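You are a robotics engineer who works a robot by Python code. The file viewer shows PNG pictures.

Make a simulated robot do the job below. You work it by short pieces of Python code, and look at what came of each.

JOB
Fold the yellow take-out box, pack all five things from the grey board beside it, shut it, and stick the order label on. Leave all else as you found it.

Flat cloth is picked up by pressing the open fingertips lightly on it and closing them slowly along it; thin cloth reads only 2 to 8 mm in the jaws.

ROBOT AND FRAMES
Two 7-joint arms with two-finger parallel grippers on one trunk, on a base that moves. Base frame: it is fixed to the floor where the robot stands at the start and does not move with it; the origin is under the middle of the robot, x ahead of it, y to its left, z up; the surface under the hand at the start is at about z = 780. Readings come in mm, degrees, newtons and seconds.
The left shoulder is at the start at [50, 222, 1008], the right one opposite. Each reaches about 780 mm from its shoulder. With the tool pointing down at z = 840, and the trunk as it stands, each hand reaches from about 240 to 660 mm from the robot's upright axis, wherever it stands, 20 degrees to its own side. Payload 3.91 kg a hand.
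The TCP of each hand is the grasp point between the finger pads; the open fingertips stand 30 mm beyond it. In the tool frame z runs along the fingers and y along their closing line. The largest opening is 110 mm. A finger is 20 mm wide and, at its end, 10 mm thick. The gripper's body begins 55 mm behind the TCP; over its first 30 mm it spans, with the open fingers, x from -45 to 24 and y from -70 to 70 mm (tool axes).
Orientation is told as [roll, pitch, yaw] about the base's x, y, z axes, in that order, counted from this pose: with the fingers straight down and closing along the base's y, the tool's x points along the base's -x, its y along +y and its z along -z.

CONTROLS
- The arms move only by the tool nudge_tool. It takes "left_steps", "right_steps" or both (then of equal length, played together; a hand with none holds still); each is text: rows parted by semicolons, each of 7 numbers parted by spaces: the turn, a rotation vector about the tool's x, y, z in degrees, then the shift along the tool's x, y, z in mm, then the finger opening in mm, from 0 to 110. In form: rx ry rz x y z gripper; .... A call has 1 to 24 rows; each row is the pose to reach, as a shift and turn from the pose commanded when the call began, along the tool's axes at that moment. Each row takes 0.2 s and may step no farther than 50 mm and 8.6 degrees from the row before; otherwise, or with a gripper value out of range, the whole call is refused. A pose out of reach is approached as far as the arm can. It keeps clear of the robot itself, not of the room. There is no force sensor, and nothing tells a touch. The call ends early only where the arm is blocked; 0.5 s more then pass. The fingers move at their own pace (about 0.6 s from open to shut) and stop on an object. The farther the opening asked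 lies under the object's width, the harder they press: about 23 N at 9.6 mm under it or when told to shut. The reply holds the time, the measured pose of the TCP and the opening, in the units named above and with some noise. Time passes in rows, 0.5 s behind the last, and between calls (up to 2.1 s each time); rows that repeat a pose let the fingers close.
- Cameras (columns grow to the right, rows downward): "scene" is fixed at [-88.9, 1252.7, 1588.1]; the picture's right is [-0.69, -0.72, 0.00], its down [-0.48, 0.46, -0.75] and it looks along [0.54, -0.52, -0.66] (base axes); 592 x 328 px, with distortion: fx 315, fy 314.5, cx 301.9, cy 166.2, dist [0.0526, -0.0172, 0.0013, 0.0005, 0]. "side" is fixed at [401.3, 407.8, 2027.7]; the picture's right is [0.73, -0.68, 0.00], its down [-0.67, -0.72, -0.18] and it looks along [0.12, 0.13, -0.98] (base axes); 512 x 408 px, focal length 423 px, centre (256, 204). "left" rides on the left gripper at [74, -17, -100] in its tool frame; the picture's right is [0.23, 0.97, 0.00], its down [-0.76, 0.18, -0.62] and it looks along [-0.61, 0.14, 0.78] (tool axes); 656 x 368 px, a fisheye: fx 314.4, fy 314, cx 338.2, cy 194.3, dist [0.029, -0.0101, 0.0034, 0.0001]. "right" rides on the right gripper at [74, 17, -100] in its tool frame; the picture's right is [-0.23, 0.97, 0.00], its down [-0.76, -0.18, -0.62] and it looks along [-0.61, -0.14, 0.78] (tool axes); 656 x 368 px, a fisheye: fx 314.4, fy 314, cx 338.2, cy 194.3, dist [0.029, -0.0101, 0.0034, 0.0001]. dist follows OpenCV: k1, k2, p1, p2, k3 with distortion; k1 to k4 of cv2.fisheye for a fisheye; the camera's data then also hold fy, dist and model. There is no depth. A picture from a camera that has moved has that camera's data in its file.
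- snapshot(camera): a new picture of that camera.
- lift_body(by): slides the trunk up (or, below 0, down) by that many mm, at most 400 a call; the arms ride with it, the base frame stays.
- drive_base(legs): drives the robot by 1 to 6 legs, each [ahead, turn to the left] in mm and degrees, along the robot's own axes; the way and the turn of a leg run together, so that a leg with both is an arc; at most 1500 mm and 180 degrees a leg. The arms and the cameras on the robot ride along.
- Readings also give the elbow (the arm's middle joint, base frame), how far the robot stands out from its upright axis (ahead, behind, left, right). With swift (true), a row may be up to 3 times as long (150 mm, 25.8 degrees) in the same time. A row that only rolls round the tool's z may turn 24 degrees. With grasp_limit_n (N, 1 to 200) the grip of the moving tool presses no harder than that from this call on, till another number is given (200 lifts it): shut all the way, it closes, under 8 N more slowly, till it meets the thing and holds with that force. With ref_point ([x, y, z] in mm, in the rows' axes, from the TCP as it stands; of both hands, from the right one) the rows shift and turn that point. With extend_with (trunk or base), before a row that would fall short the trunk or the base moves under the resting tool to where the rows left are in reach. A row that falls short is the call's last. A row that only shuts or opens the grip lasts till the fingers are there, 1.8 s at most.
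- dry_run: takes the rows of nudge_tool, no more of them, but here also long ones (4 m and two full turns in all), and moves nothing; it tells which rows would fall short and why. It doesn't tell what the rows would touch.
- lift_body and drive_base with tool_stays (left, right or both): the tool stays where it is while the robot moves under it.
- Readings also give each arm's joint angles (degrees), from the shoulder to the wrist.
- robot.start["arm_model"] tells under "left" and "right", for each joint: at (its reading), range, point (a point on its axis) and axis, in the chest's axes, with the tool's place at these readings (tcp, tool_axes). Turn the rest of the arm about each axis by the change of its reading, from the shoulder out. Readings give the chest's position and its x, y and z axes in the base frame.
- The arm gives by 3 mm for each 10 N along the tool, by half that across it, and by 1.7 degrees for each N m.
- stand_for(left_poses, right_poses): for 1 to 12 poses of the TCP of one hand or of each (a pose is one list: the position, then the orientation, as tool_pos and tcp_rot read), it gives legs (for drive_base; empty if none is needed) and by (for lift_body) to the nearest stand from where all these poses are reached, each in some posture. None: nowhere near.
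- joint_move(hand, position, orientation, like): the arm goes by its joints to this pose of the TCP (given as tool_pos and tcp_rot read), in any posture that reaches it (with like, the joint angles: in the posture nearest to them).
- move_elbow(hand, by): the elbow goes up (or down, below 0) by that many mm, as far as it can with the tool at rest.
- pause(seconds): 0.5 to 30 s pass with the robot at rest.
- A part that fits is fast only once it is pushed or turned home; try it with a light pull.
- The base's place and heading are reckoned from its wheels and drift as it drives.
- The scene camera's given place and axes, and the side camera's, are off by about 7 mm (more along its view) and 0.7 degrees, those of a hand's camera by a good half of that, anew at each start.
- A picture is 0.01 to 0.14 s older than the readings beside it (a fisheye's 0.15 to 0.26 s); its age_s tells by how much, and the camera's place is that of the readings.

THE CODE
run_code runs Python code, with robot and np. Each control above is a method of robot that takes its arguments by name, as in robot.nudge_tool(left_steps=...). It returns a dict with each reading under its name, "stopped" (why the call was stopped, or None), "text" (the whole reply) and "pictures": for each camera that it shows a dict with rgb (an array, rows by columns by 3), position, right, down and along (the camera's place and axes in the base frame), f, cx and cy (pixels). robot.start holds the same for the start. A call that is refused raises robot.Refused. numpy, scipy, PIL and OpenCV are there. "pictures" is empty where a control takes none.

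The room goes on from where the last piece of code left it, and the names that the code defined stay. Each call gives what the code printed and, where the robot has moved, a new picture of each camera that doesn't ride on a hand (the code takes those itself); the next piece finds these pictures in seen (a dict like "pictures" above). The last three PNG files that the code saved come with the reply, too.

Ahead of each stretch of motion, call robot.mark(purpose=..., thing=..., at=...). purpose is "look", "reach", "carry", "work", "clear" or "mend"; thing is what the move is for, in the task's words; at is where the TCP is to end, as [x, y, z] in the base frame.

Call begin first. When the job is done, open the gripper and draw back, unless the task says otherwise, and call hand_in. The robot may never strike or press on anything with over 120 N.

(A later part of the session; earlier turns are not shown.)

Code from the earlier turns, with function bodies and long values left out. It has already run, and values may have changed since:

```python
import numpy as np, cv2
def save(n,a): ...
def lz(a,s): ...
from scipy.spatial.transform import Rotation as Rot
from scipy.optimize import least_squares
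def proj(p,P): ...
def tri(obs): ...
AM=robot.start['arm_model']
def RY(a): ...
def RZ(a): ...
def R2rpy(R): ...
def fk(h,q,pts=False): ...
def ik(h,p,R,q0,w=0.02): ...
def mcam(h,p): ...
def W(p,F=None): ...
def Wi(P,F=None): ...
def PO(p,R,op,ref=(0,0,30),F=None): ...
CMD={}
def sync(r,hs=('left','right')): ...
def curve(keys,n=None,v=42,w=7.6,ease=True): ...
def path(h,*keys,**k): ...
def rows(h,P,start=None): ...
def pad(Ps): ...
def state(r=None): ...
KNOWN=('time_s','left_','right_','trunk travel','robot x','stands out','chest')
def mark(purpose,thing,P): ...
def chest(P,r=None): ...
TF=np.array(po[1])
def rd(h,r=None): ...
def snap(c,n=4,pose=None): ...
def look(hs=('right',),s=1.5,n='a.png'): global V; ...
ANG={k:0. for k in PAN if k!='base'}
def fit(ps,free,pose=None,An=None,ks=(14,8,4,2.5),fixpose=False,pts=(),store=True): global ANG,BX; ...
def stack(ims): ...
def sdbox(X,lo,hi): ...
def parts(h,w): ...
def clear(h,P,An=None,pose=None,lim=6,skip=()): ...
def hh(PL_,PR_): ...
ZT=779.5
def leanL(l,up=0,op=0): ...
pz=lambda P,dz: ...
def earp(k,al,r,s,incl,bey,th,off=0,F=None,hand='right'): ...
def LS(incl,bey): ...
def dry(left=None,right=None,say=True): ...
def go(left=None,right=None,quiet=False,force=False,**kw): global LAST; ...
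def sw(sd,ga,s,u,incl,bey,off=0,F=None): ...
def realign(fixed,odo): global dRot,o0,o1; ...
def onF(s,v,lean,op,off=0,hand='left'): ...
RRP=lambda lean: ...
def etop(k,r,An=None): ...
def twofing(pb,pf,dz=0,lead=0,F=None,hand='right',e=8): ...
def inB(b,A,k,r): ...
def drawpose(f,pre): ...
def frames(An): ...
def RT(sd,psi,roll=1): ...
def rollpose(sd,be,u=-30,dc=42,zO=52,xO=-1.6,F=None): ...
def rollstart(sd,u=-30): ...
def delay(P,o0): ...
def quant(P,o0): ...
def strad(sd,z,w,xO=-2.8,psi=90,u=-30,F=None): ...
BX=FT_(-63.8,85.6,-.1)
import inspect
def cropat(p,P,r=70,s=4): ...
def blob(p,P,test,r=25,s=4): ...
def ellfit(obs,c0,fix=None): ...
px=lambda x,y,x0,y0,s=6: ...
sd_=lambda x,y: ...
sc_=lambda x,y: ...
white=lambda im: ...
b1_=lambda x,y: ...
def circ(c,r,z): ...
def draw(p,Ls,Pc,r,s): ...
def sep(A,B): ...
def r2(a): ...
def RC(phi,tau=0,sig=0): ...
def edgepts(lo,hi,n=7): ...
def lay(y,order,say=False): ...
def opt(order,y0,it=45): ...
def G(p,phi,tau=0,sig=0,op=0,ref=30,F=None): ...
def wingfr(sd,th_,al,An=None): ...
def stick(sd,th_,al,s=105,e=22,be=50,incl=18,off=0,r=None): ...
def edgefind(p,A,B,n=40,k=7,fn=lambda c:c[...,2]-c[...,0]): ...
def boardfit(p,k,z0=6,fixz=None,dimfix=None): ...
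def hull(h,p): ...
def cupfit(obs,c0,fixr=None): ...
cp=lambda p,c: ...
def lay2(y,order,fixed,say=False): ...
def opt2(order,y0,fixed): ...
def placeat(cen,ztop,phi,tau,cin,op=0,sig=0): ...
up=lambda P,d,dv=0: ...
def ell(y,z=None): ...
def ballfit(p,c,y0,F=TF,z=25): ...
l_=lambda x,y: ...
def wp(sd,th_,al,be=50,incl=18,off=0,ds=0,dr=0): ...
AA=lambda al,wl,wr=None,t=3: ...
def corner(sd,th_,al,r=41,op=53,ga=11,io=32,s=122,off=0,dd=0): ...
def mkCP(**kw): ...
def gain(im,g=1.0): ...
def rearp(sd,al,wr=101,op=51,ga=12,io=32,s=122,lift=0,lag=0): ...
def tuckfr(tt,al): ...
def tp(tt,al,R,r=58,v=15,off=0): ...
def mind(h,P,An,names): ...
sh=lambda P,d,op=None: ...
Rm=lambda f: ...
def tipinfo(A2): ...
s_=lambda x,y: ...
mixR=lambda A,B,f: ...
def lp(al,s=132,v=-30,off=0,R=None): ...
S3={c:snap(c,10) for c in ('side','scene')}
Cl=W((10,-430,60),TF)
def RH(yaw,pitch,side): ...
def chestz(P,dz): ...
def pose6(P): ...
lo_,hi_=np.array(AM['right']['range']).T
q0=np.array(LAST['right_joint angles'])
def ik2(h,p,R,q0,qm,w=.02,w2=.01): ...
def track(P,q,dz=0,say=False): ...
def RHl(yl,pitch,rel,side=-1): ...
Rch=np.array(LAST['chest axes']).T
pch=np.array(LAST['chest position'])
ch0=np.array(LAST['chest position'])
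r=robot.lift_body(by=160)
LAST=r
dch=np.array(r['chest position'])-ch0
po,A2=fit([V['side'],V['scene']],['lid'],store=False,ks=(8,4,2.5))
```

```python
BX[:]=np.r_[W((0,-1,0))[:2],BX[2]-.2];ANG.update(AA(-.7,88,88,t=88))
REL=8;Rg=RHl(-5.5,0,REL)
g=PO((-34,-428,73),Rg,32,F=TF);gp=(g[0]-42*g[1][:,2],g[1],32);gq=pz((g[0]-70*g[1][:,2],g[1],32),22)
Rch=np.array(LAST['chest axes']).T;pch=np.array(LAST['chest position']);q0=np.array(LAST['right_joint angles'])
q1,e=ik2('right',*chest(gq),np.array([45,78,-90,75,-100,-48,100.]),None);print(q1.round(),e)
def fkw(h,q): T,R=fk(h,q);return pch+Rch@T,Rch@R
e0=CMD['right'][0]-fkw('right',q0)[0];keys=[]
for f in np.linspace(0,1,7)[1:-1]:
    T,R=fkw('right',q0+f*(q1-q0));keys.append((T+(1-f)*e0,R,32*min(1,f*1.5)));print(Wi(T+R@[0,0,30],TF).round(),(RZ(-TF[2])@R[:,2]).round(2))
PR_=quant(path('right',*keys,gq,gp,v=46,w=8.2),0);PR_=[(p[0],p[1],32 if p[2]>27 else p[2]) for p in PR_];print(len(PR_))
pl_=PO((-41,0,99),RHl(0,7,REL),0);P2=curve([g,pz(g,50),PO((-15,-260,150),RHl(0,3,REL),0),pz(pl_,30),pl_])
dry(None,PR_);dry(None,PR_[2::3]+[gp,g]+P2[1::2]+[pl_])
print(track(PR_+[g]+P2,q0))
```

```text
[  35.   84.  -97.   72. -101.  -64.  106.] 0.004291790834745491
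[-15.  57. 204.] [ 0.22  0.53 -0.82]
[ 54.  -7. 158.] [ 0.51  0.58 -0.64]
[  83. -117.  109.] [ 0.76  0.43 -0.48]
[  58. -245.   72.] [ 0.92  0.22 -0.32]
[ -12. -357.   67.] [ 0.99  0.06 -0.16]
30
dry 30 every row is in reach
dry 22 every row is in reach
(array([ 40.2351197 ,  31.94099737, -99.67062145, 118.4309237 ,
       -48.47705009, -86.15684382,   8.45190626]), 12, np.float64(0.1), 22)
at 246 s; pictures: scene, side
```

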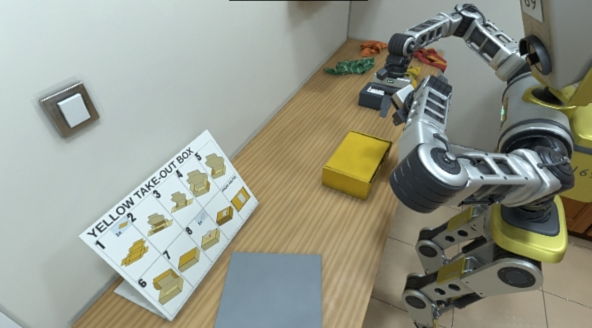

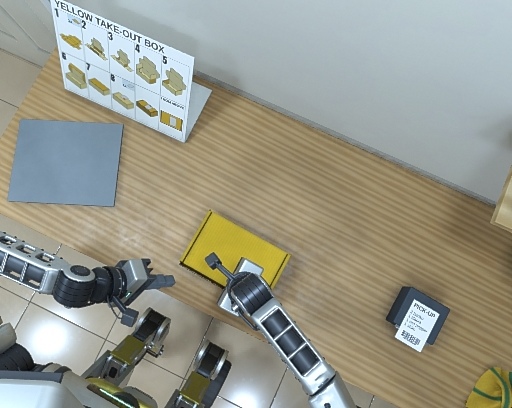

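```python
pos=[(-68,15,222),(-48,-75,192),(-48,-185,162),(-66,-295,134),(-88,-382,112)]
keys2=[PO(p,RZ(-TF[2])@k[1],k[2],F=TF) for p,k in zip(pos,keys)]
PR_=quant(path('right',*keys2,gq,gp,v=46,w=8.2),0);PR_=[(p[0],p[1],32 if p[2]>27 else p[2]) for p in PR_];print(len(PR_))
def dispd(p):
    D=np.array([[u,v,z] for u in np.linspace(-55,95,16) for v in np.linspace(-495,-372,13) for z in ((70,) if u<-20 else (0,35,70)) if u>-20 or -466<v<-386]);X=(np.array([W(q,TF) for q in D])-p[0])@p[1]
    return round(min(sdbox(X,*b).min() for b in parts('right',p[2]).values()))
print([(dispd(p),round(Wi(hull('right',p),TF)[:,2].min())) for p in PR_])
print([c for c in (clear('right',p,lim=25) for p in PR_[:16]) if c])
dry(None,PR_);dry(None,PR_[2::3]+[gp,g]+P2[1::2]+[pl_]);print(track(PR_+[g],q0))
Lh_=G((22,95,175),-75,22,0,0);PL_=path('left',Lh_,v=25,w=5);print(len(PL_),dry(PL_))
PL_=[CMD['left']]*8+PL_
print(min(hh(a,b) for a,b in zip(pad({'l':PL_,'r':PR_})['l'],pad({'l':PL_,'r':PR_})['r'])),hh(Lh_,pl_),hh(Lh_,pz(pl_,40)))
```

```text
28
[(432, 239), (416, 235), (400, 231), (384, 227), (367, 222), (352, 217), (336, 212), (321, 207), (305, 200), (290, 194), (275, 188), (262, 181), (248, 174), (231, 168), (211, 160), (192, 154), (176, 146), (156, 135), (139, 125), (124, 114), (103, 104), (82, 93), (56, 82), (41, 70), (42, 58), (48, 46), (38, 29), (25, 17)]
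[]
dry 28 every row is in reach
dry 21 every row is in reach
(array([  61.87296441,   68.54999597, -130.94042069,   57.95036704,
         91.16658975,   65.91816642,  -70.82286574]), 2, np.float64(0.1), 36)
dry 12 every row is in reach
12 True
(90, 'body/cam') (116, 'f+tip/f-tip') (97, 'f+tip/f-tip')
at 246 s; pictures: scene, side
```

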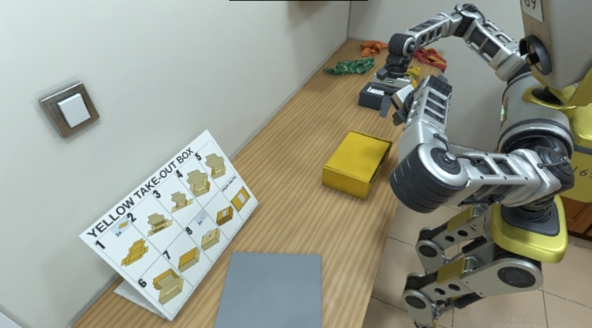

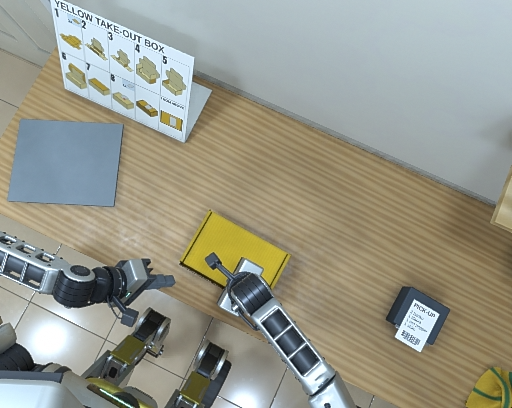

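```python
for ro in (60,-60):
    chain=PR_[1::2]+[g,pz(g,50)]+P2[5::3]+[pl_,(pl_[0],pl_[1]@RZ(ro),0)];print(len(chain),robot.dry_run(right_steps=rows('right',chain))['text'][:300])
```

```text
23 right hand would fall short: row 23 (row 23: joint 3, 7 at its end (1 is at the shoulder); short by 1.0 mm and 264.0 degrees; another posture of the arm reaches the last pose; with extend_with the robot looks for a place from which the rows are in reach)
23 right hand would fall short: row 23 (row 23: joint 3, 5, 7 at its end (1 is at the shoulder); short by 1.0 mm and 21.0 degrees; another posture of the arm reaches the last pose; with extend_with the robot looks for a place from which the rows are in reach)
at 246 s; pictures: scene, side
```

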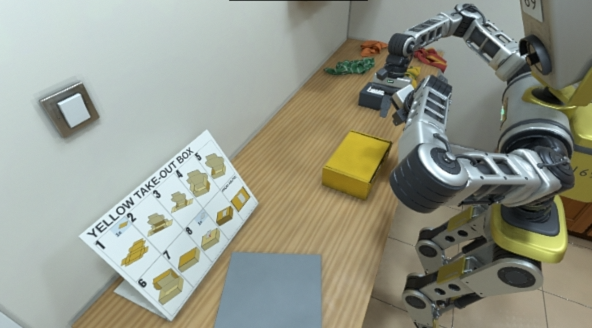

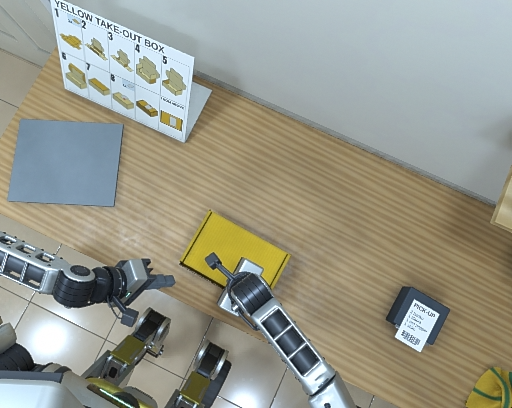

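```python
gq=PO((-92,-430,160),Rg,0,F=TF)
q1,e=ik2('right',*chest(gq),np.array([55,80,-95,85,-100,-45,100.]),None);print(q1.round(),round(e,2))
for f in np.linspace(0,1,13):
    q=q0+f*(q1-q0);T,R=fkw('right',q);p=(T,R,0);print(Wi(T+R@[0,0,30],TF).round(),dispd(p),round(Wi(hull('right',p),TF)[:,2].min()),clear('right',p,lim=40),hh(CMD['left'],p)[0],Wi(pch+Rch@fk('right',q,True)[2][3],TF).round())
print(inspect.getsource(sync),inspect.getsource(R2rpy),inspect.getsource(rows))
```

```text
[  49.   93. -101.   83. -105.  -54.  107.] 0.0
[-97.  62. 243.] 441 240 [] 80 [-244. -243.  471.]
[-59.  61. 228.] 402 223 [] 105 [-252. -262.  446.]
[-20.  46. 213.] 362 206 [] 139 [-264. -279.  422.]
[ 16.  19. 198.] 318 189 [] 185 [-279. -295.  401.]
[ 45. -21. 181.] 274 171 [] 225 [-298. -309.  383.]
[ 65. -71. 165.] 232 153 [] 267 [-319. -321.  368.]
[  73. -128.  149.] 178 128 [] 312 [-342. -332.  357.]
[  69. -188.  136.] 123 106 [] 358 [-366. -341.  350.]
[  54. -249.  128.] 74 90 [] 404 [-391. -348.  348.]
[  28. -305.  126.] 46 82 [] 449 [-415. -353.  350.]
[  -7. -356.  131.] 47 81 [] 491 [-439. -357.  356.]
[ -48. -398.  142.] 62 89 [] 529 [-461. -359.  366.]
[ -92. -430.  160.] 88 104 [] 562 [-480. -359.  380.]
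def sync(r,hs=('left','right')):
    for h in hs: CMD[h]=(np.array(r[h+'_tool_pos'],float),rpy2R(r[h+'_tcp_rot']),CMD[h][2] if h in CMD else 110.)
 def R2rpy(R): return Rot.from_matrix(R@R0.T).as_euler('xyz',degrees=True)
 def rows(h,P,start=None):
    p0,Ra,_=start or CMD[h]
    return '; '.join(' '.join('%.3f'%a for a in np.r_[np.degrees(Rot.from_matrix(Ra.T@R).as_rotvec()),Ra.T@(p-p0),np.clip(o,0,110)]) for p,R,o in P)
at 246 s; pictures: none, as the robot has not moved
```

```python
mark('reach','order label',g)
r=robot.joint_move(hand='right',position=[float(x) for x in gq[0].round(2)],orientation=[float(x) for x in R2rpy(gq[1]).round(2)],like=[float(x) for x in q1.round(1)]);LAST=r
print(r['stopped'],r['time_s'],r['chest position'],[l for l in r['text'].split('\n') if not l.startswith(KNOWN)])
CMD['right']=gq;state()
look(('right',))
```

```text
None 249.1 [-49.9, 396.3, 1163.1] []
l tip [-115.9   80.3  305.6] off [-0.5 -0.4 -0.6] rot [-0.4  0.   0. ] op 0.3 q [118, 50, -96, 137, -89, 52, -27] elb [-237.  486.  479.]
r tip [ -17.9 -519.3  160.4] off [-0.2  0.3  0.4] rot [-0.   0.  -0.1] op 0.1 q [54, 94, -105, 83, -106, -53, 107] elb [-414. -476.  378.]
at 249 s; pictures: scene, side, a.png
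```

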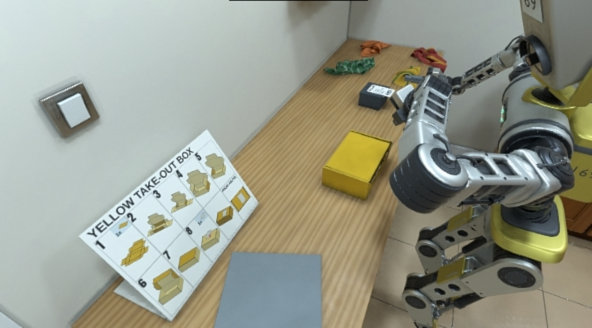

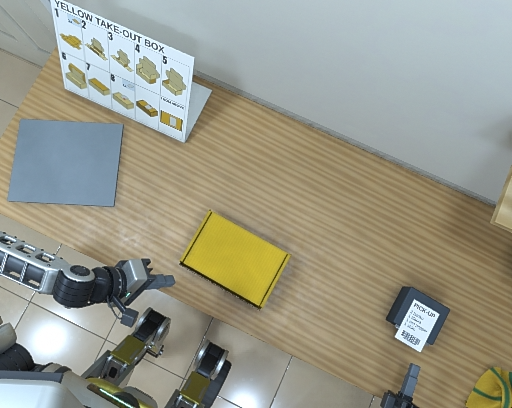

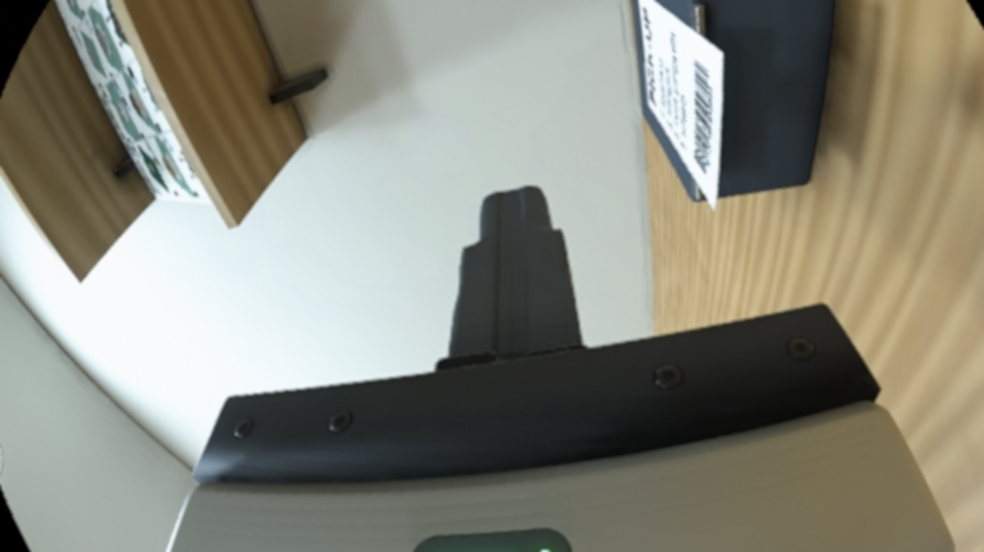

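```python
R1=V['right'];S4={c:snap(c,10) for c in ('side','scene')}
for a,b in (((433,645),(724,53)),((203,506),(714,209)),((378,161),(643,108))):
    X,e=tri([(S3['side'],px(*a,372,281,9)),(R1,px(*b,0,0,1.5))]);print(Wi(X,TF).round(1),e)
gp=(g[0]-40*g[1][:,2],g[1],34);gp=pz(gp,-1.5)
PR_=quant(path('right',(pz(gp,28)[0]-10*g[1][:,2],g[1],30),gp,v=25),0);PR_[-1]=gp;PR_=[(p[0],p[1],34 if p[2]>26 else p[2]) for p in PR_]
PL_=path('left',Lh_);print(len(PL_),len(PR_),[dispd(p) for p in PR_])
go(PL_,PR_)
look(('right','left'))
```

```text
[ -54.2 -463.    74. ] [array([-0.2, -0. ]), array([-0.5, -0.9])]
[ -46.6 -387.2   75.1] [array([-0.,  0.]), array([-0., -0.])]
[  68.1 -395.9   79.9] [array([0.1, 0. ]), array([0.1, 0.2])]
8 5 [72, 47, 30, 24, 24]
t 251.2 rows 8
l tip [ 20.6  93.8 173.6] off [-1.1 -1.  -1.5] rot [-0.5  0.3 -0.4] op 0.3 q [100, 31, -105, 94, -75, 59, -18] elb [-157.  409.  424.]
r tip [   0.8 -516.6   71.4] off [ 0.6  1.5 -0.1] rot [-0.   0.  -0.1] op 34.0 q [45, 76, -109, 63, -98, -64, 107] elb [-352. -457.  316.]
at 251 s; pictures: scene, side, a.png
```

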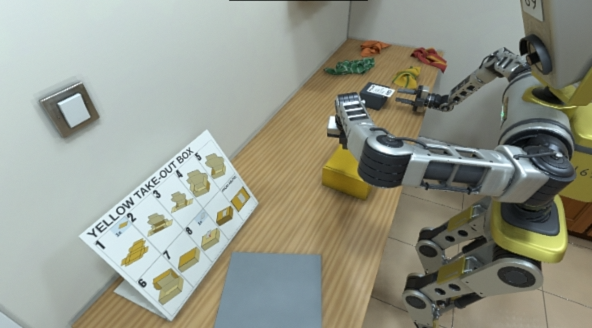

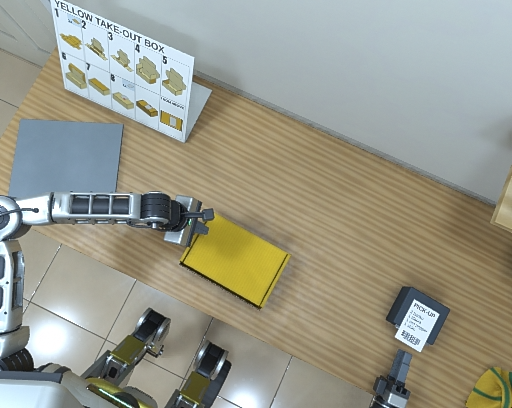

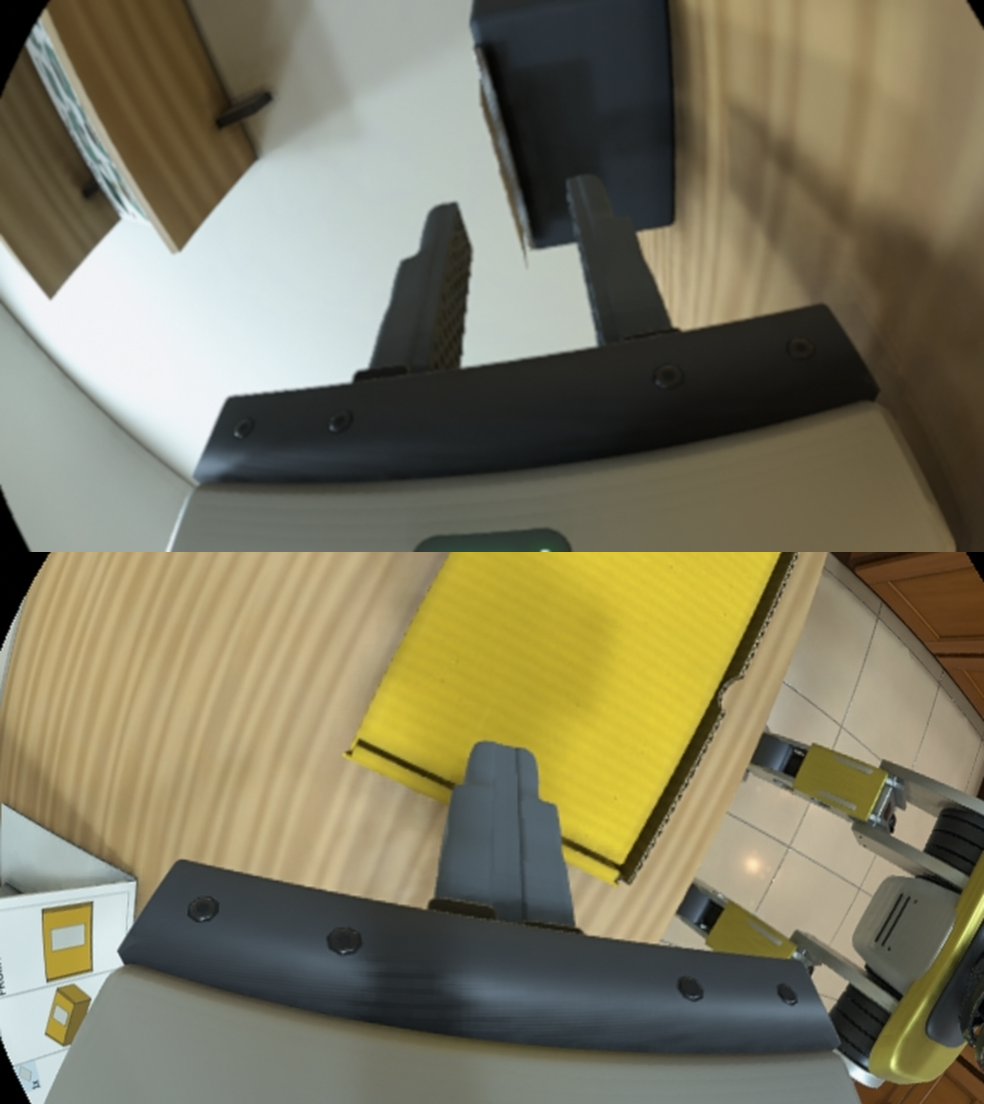

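```python
R2=snap('right',10)
save('a.png',gain(lz(R2['rgb'][10:200,295:400],7),.6))
save('b.png',gain(lz(R1['rgb'][0:160,410:570],6),.6))
print(Wi(R2['position'],TF).round(1),Wi(rd('right')[0]+rd('right')[1]@[0,0,30],TF).round(1))
```

```text
[-205.3 -509.9   56.9] [ -73.3 -428.3   71.4]
at 251 s; pictures: a.png, b.png
```

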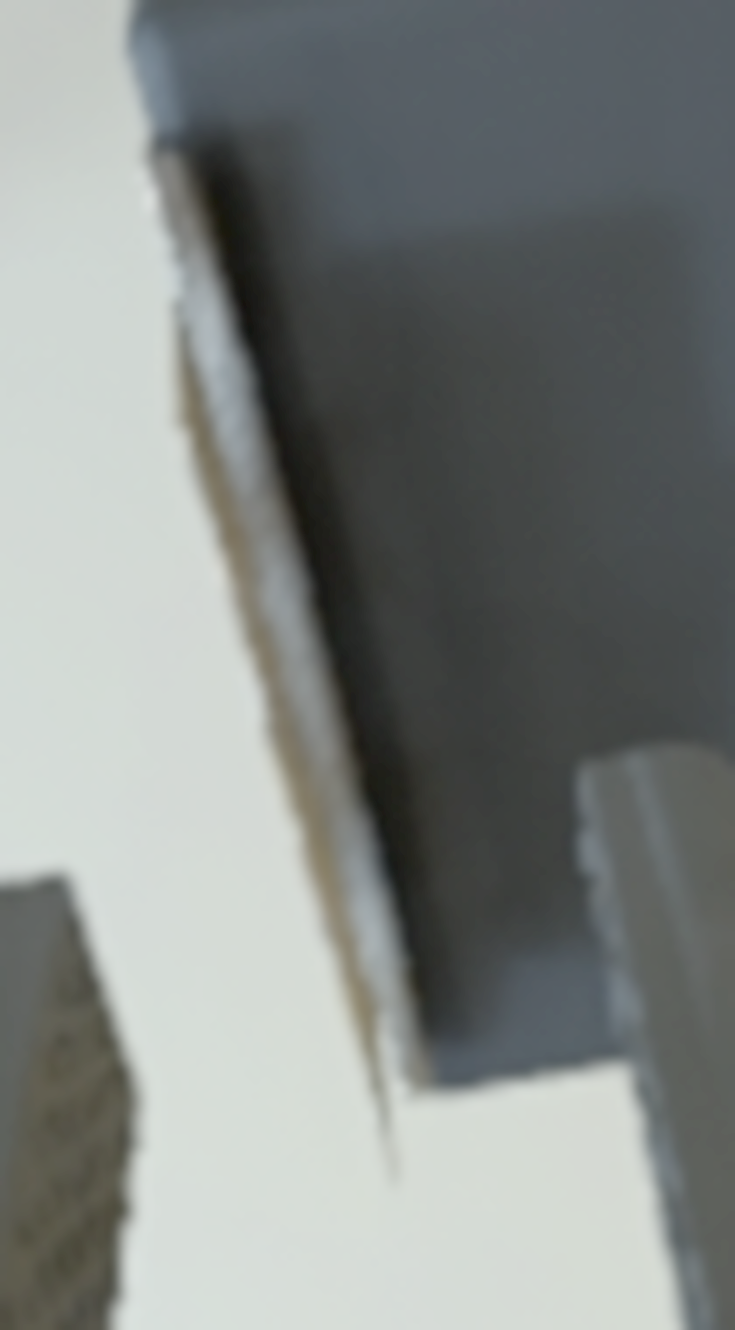

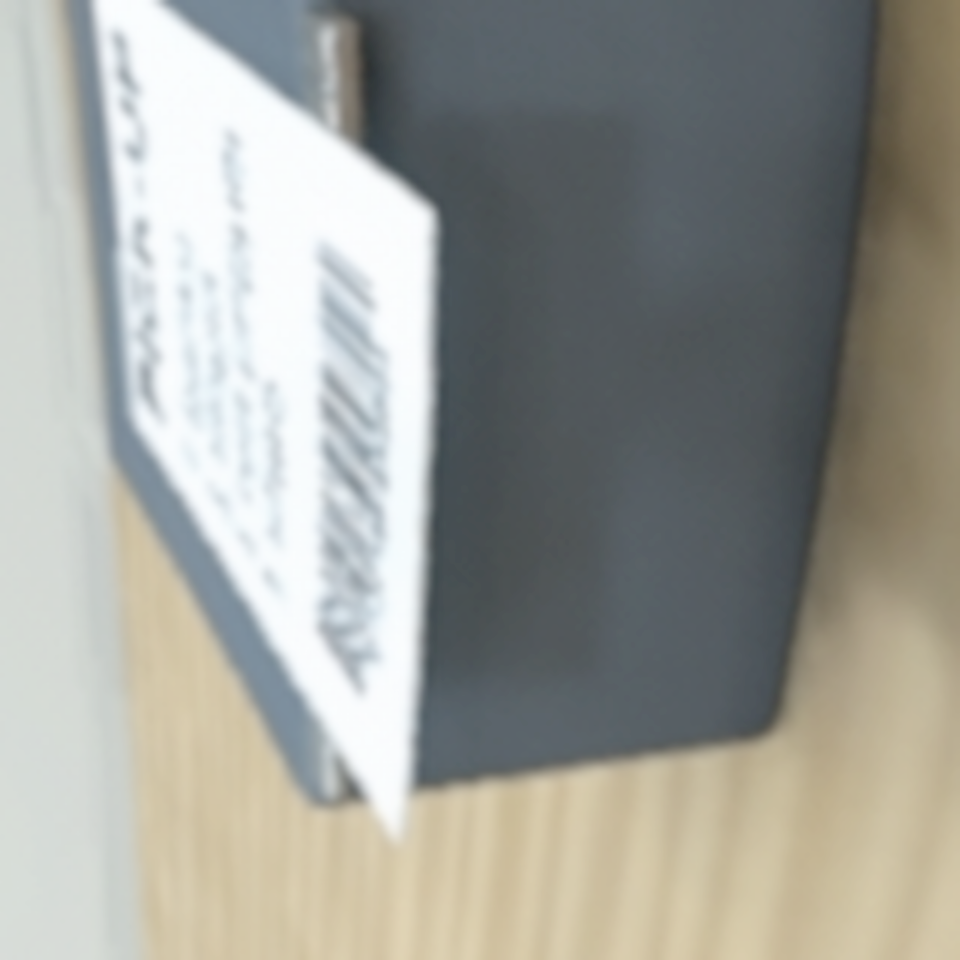

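```python
a_r=lambda x,y:(R2,px(x,y,295,10,7));b_r=lambda x,y:(R1,px(x,y,410,0,6))
LC=[]
for n,a,b,c in (('near right',(180,428),(440,208),(433,645)),('near left',(398,1192),(398,850),(203,506)),('bar right',(165,150),(345,12),None),('bar left',(415,1088),(335,800),None)):
    X,e=tri([a_r(*a),b_r(*b)]);print(n,Wi(X,TF).round(1),e)
    if c: X,e=tri([a_r(*a),b_r(*b),(S3['side'],px(*c,372,281,9))]);print('   +side',Wi(X,TF).round(1),e);LC.append(X)
Pc=rd('right');print([(Pc[1].T@(X-Pc[0])).round(1) for X in LC])
print([ (Pc[1].T@(tri([(R2,px(*q,295,10,7)),(R2,px(*q,295,10,7)+[.01,0])])[0]-Pc[0])).round(1) for q in ()])
for w in (-17,17): print(proj(R2,Pc[0]+Pc[1]@[10,w,30]),proj(R2,Pc[0]+Pc[1]@[-10,w,30]))
print(px(68,878,295,10,7),px(578,765,295,10,7))
```

```text
near right [ -59.2 -463.7   75.3] [array([-0.3, -1.1]), array([0.2, 0.9])]
   +side [ -54.8 -462.7   74.8] [array([ 1.5, -2.3]), array([-2.1,  0.7]), array([-0.3,  0.2])]
near left [ -48.9 -386.3   75.5] [array([-0.2, -0.6]), array([0.2, 0.6])]
   +side [ -47.5 -386.    75.5] [array([-0.3, -1.7]), array([-0.6, -0.2]), array([-0.5,  0.1])]
bar right [ -34.3 -478.2   73.9] [array([-0.3, -1.1]), array([0.2, 1. ])]
bar left [ -22.3 -377.6   74.2] [array([0.1, 0.2]), array([-0.1, -0.2])]
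[array([35.1, -3.4, 47.1]), array([-41.2,  -4.1,  57.6])]
[]
[[305.71775137 133.25647388]] [[316.42278291 166.45698924]]
[[375.04334553 119.32602926]] [[381.34873929 154.2905708 ]]
[304.21428571 134.92857143] [377.07142857 118.78571429]
at 251 s; pictures: none, as the robot has not moved
```

```python
g=PO((-35.3,-428,75.3),Rg,34,F=TF);mark('reach','order label',g)
mid=(g[0]-20*g[1][:,2],g[1],34)
go(right=[mid,(g[0]-6*g[1][:,2],g[1],34),g,g,(g[0],g[1],0)],grasp_limit_n=200)
print(Wi(rd('right')[0]+rd('right')[1]@[0,0,30],TF).round(1))
look(('right',))
save('b.png',cropat(V['side'],Cl,42,9))
```

```text
t 252.6 rows 5
l tip [ 20.7  93.8 173.9] off [-1.1 -1.  -1.2] rot [-0.5  0.2 -0.4] op 0.3 q [100, 32, -105, 94, -75, 58, -18] elb [-159.  413.  425.]
r tip [  38.6 -513.5   75.9] off [-0.1  0.4  0.6] rot [-0.  0.  0.] op 0.1 q [48, 72, -107, 59, -99, -60, 109] elb [-333. -450.  306.]
[ -35.4 -427.6   75.9]
side 372 281 (84, 84, 3) [ -76.   10. 1244.]
at 253 s; pictures: scene, side, a.png, b.png
```

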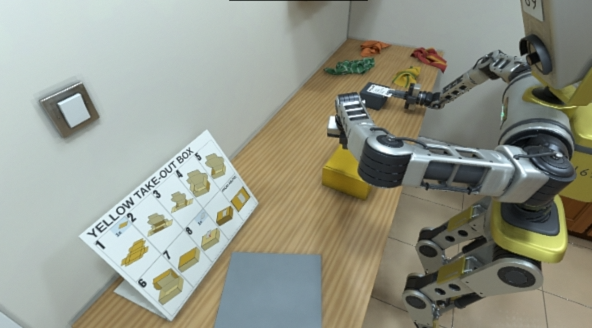

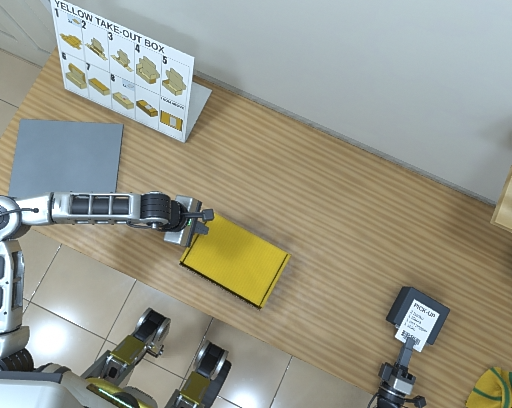

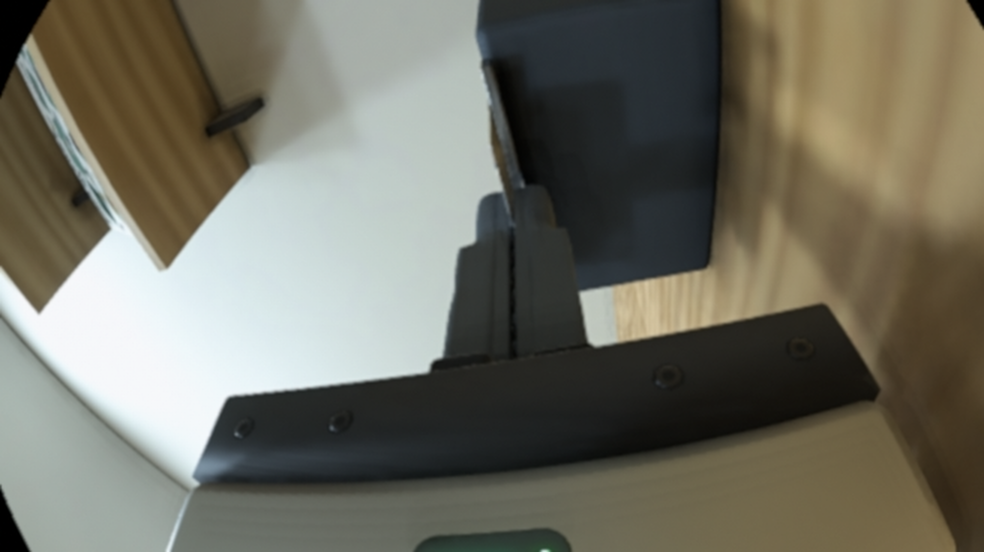

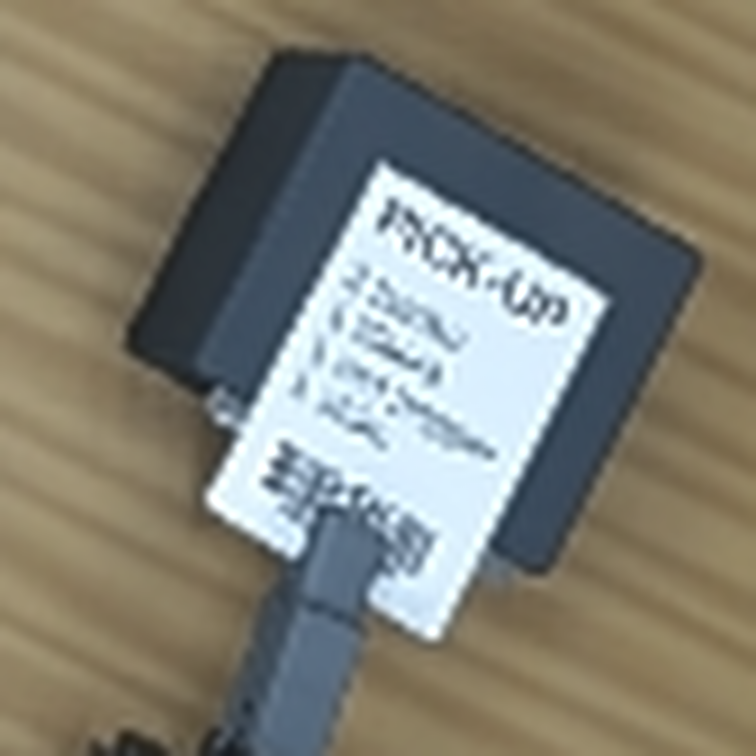

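```python
import inspect
print(CMD)
look()
```

```text
{'left': (array([393.39550767, 598.59320168, 982.31551564]), array([[ 4.99391750e-01, -8.42554337e-01,  2.01767364e-01],
       [-7.81202778e-01, -5.38611353e-01, -3.15626410e-01],
       [ 3.74606593e-01, -1.05201550e-16, -9.27183855e-01]]), np.float64(0.0)), 'right': (array([571.93589314,   1.68089728, 854.8       ]), array([[ 0.40174225,  0.        ,  0.91575279],
       [-0.91575279,  0.        ,  0.40174225],
       [ 0.        , -1.        ,  0.        ]]), 0)}
at 253 s; pictures: a.png
```

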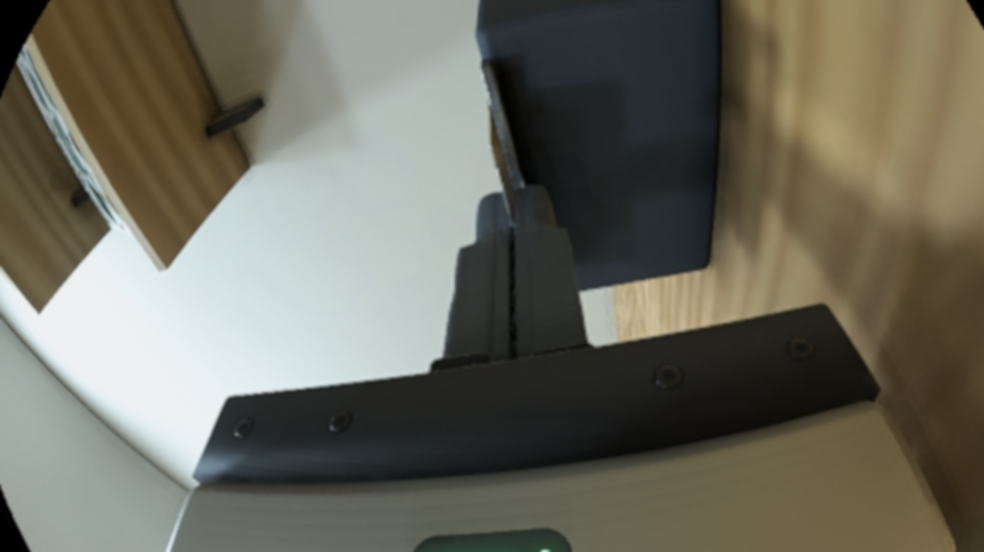

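```python
save('b.png',lz(V['side']['rgb'],2));save('c.png',lz(V['scene']['rgb'],2))
save('d.png',stack([cropat(V['side'],Cl,60,6),cropat(V['scene'],Cl,60,6)]) if 0 else cropat(V['side'],Cl,60,7))
print(TF,BX)
```

```text
side 354 263 (120, 120, 3) [ -76.   10. 1244.]
[477.63662295 425.56044107  21.1871399 ] [407.18507861 491.91769257  17.58915755]
at 253 s; pictures: b.png, c.png, d.png
```

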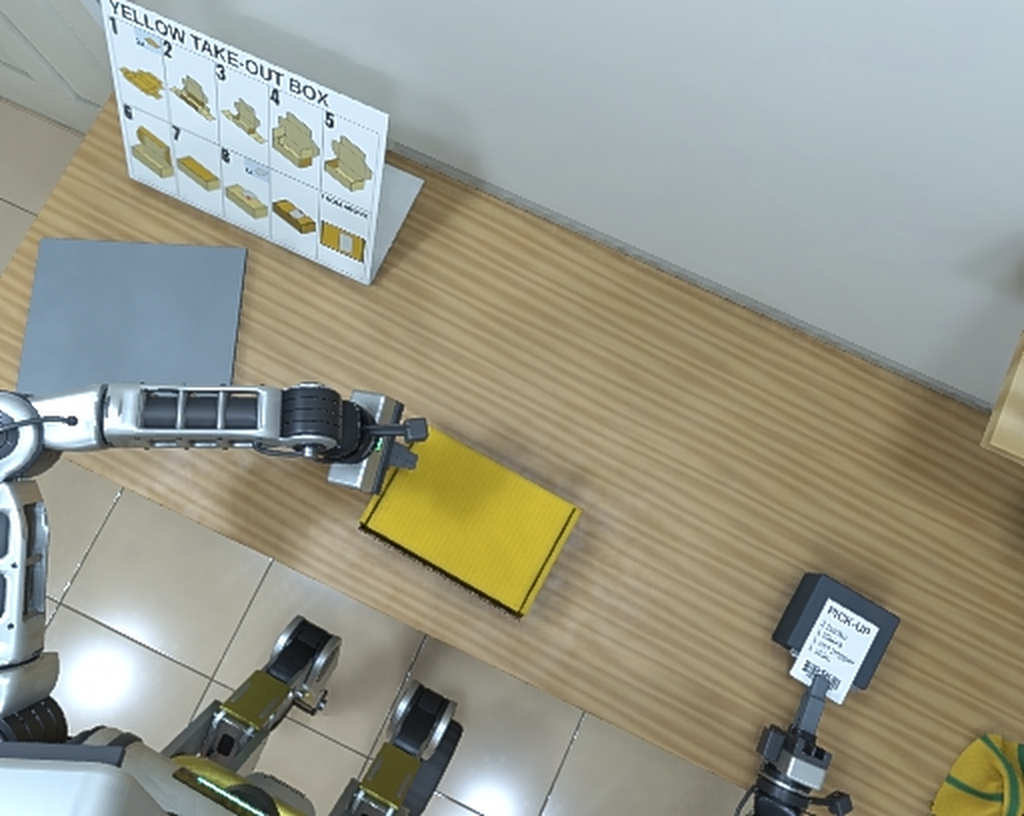

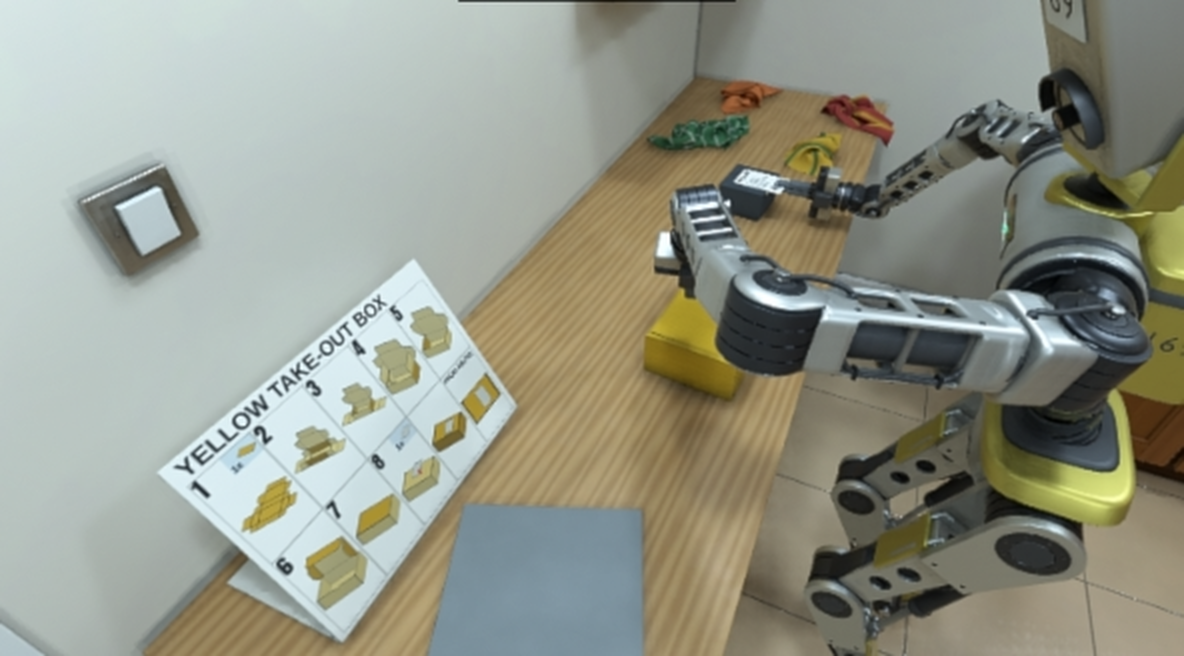

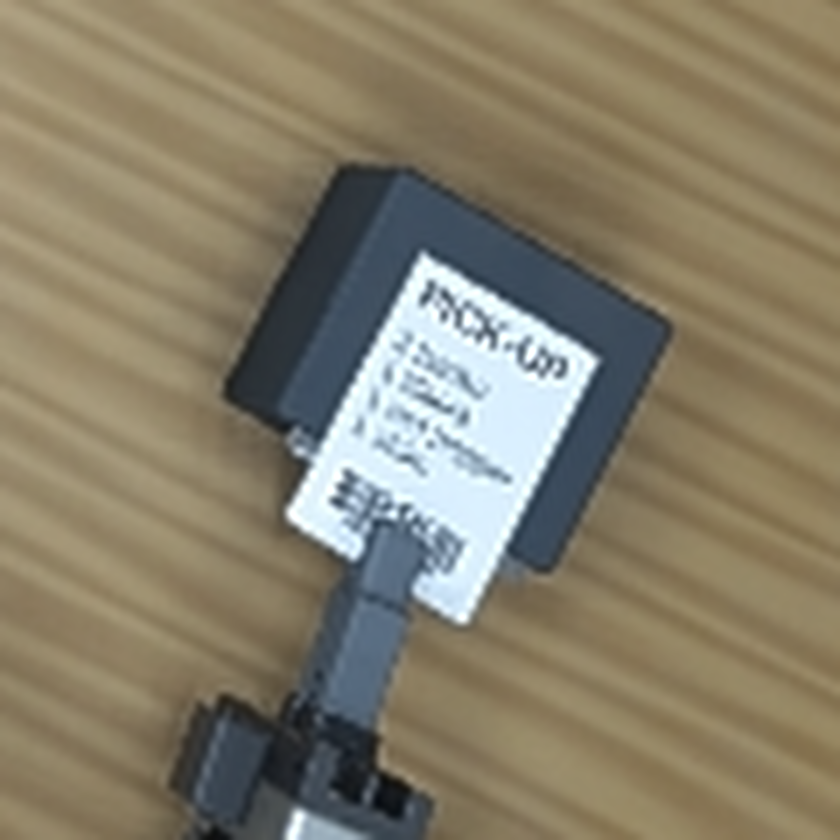

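```python
V0=V
p1=PO((-43,-427.3,90),Rg,0,F=TF)
mark('carry','order label',p1)
go(right=path('right',p1,n=4))
look();save('b.png',cropat(V['side'],Cl,60,7));save('c.png',cropat(V['scene'],Cl,40,9))
```

```text
t 253.8 rows 4
l tip [ 20.7  93.7 173.8] off [-1.2 -1.1 -1.3] rot [-0.5  0.2 -0.4] op 0.3 q [100, 32, -105, 94, -75, 58, -18] elb [-159.  413.  425.]
r tip [  31.5 -512.8   90.8] off [0.5 0.8 0.8] rot [-0.  0.  0.] op 0.2 q [49, 76, -106, 64, -100, -58, 108] elb [-346. -456.  319.]
side 354 263 (120, 120, 3) [ -76.   10. 1244.]
scene 339 52 (80, 80, 3) [-222.  979.  805.]
at 254 s; pictures: scene, side, a.png, b.png, c.png
```

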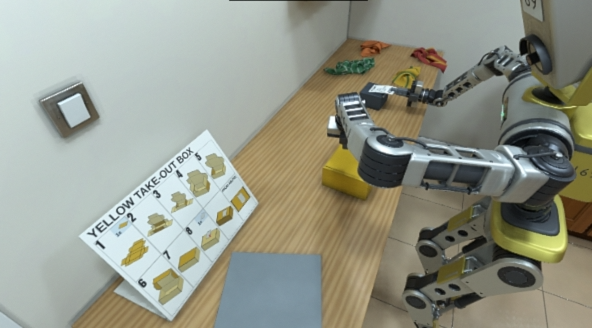

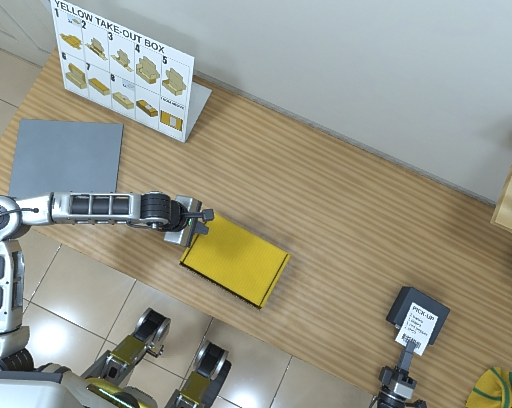

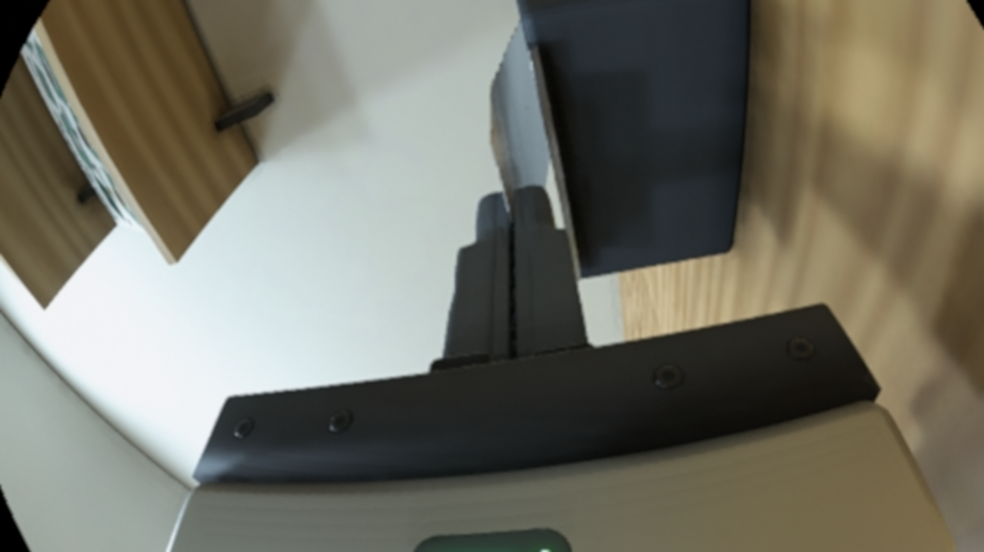

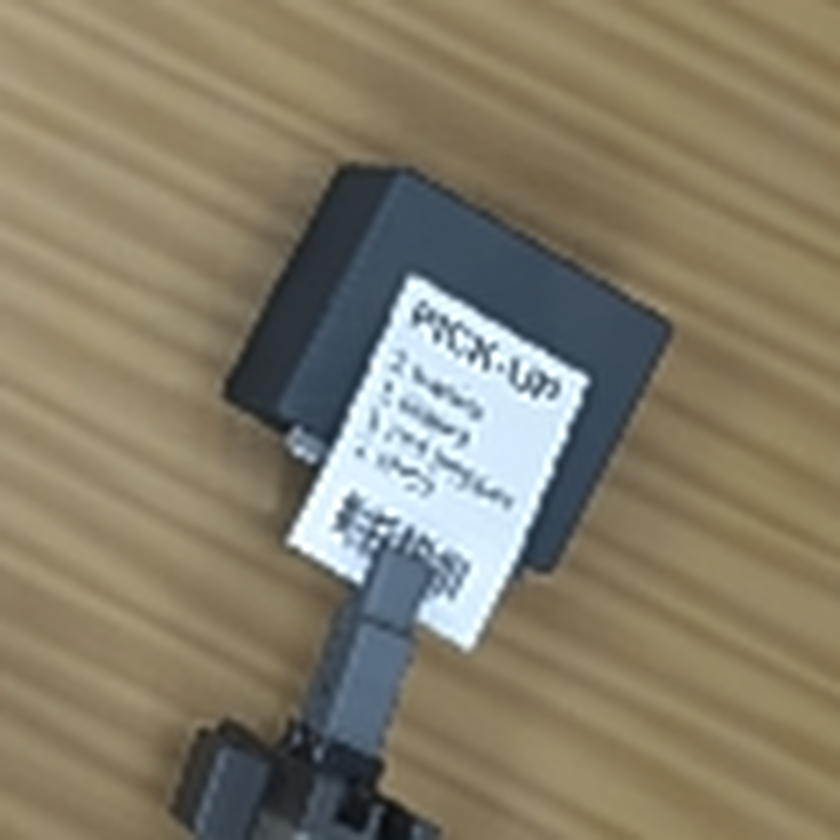

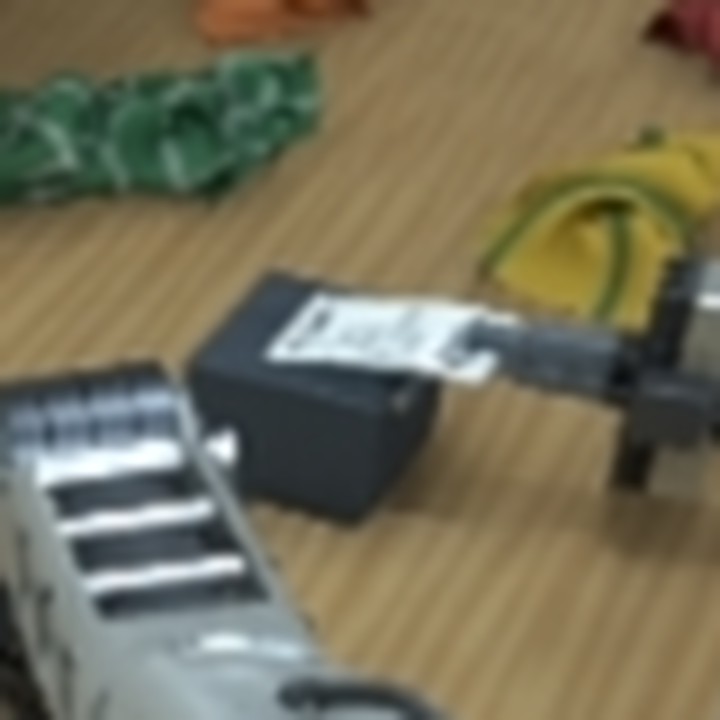

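```python
k1=PO((-47,-418,150),RHl(-5,0,REL),0,F=TF)
k2=PO((-15,-260,180),RHl(0,0,REL),0)
P=path('right',k1,k2,v=34)
print(len(P),[Wi(p[0]).round().tolist() for p in P])
dry(right=P)
```

```text
11 [[0.0, -516.0, 113.0], [-2.0, -511.0, 145.0], [-5.0, -503.0, 155.0], [-9.0, -489.0, 161.0], [-13.0, -469.0, 167.0], [-18.0, -443.0, 171.0], [-23.0, -412.0, 175.0], [-28.0, -375.0, 177.0], [-35.0, -333.0, 179.0], [-41.0, -287.0, 180.0], [-45.0, -264.0, 180.0]]
dry 11 every row is in reach
at 254 s; pictures: scene, side
```

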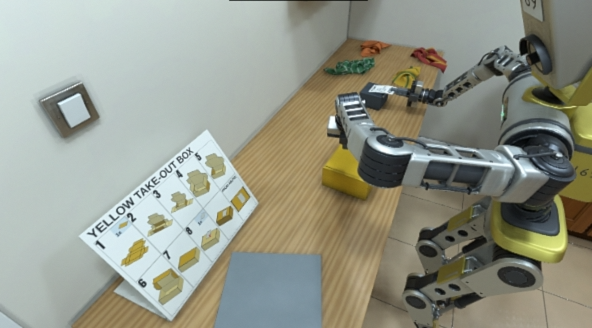

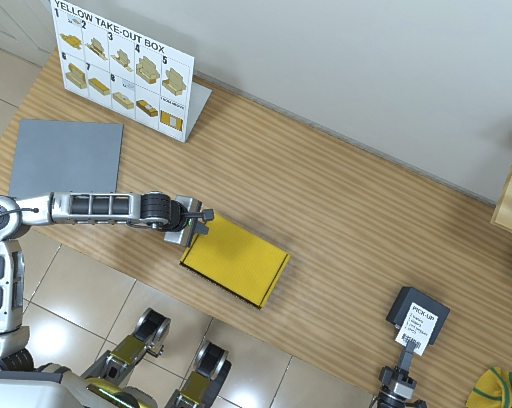

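```python
mark('carry','order label',k2)
go(right=P)
look(('right','left'));Ck=CMD['right'][0]+CMD['right'][1]@[0,0,70]
save('b.png',cropat(V['side'],Ck,60,7));save('c.png',cropat(V['scene'],Ck,40,9))
```

```text
t 256.5 rows 11
l tip [ 20.6  93.6 173.8] off [-1.2 -1.2 -1.3] rot [-0.5  0.2 -0.4] op 0.3 q [100, 32, -105, 94, -75, 58, -18] elb [-159.  413.  425.]
r tip [ -14.2 -260.4  180.3] off [ 0.8 -0.4  0.2] rot [ 0.2 -0.1 -0.2] op 0.2 q [50, 85, -100, 127, -65, -56, 44] elb [-379. -470.  355.]
side 267 237 (120, 120, 3) [ -76.   10. 1244.]
scene 338 57 (80, 80, 3) [-222.  979.  805.]
at 256 s; pictures: scene, side, a.png, b.png, c.png
```

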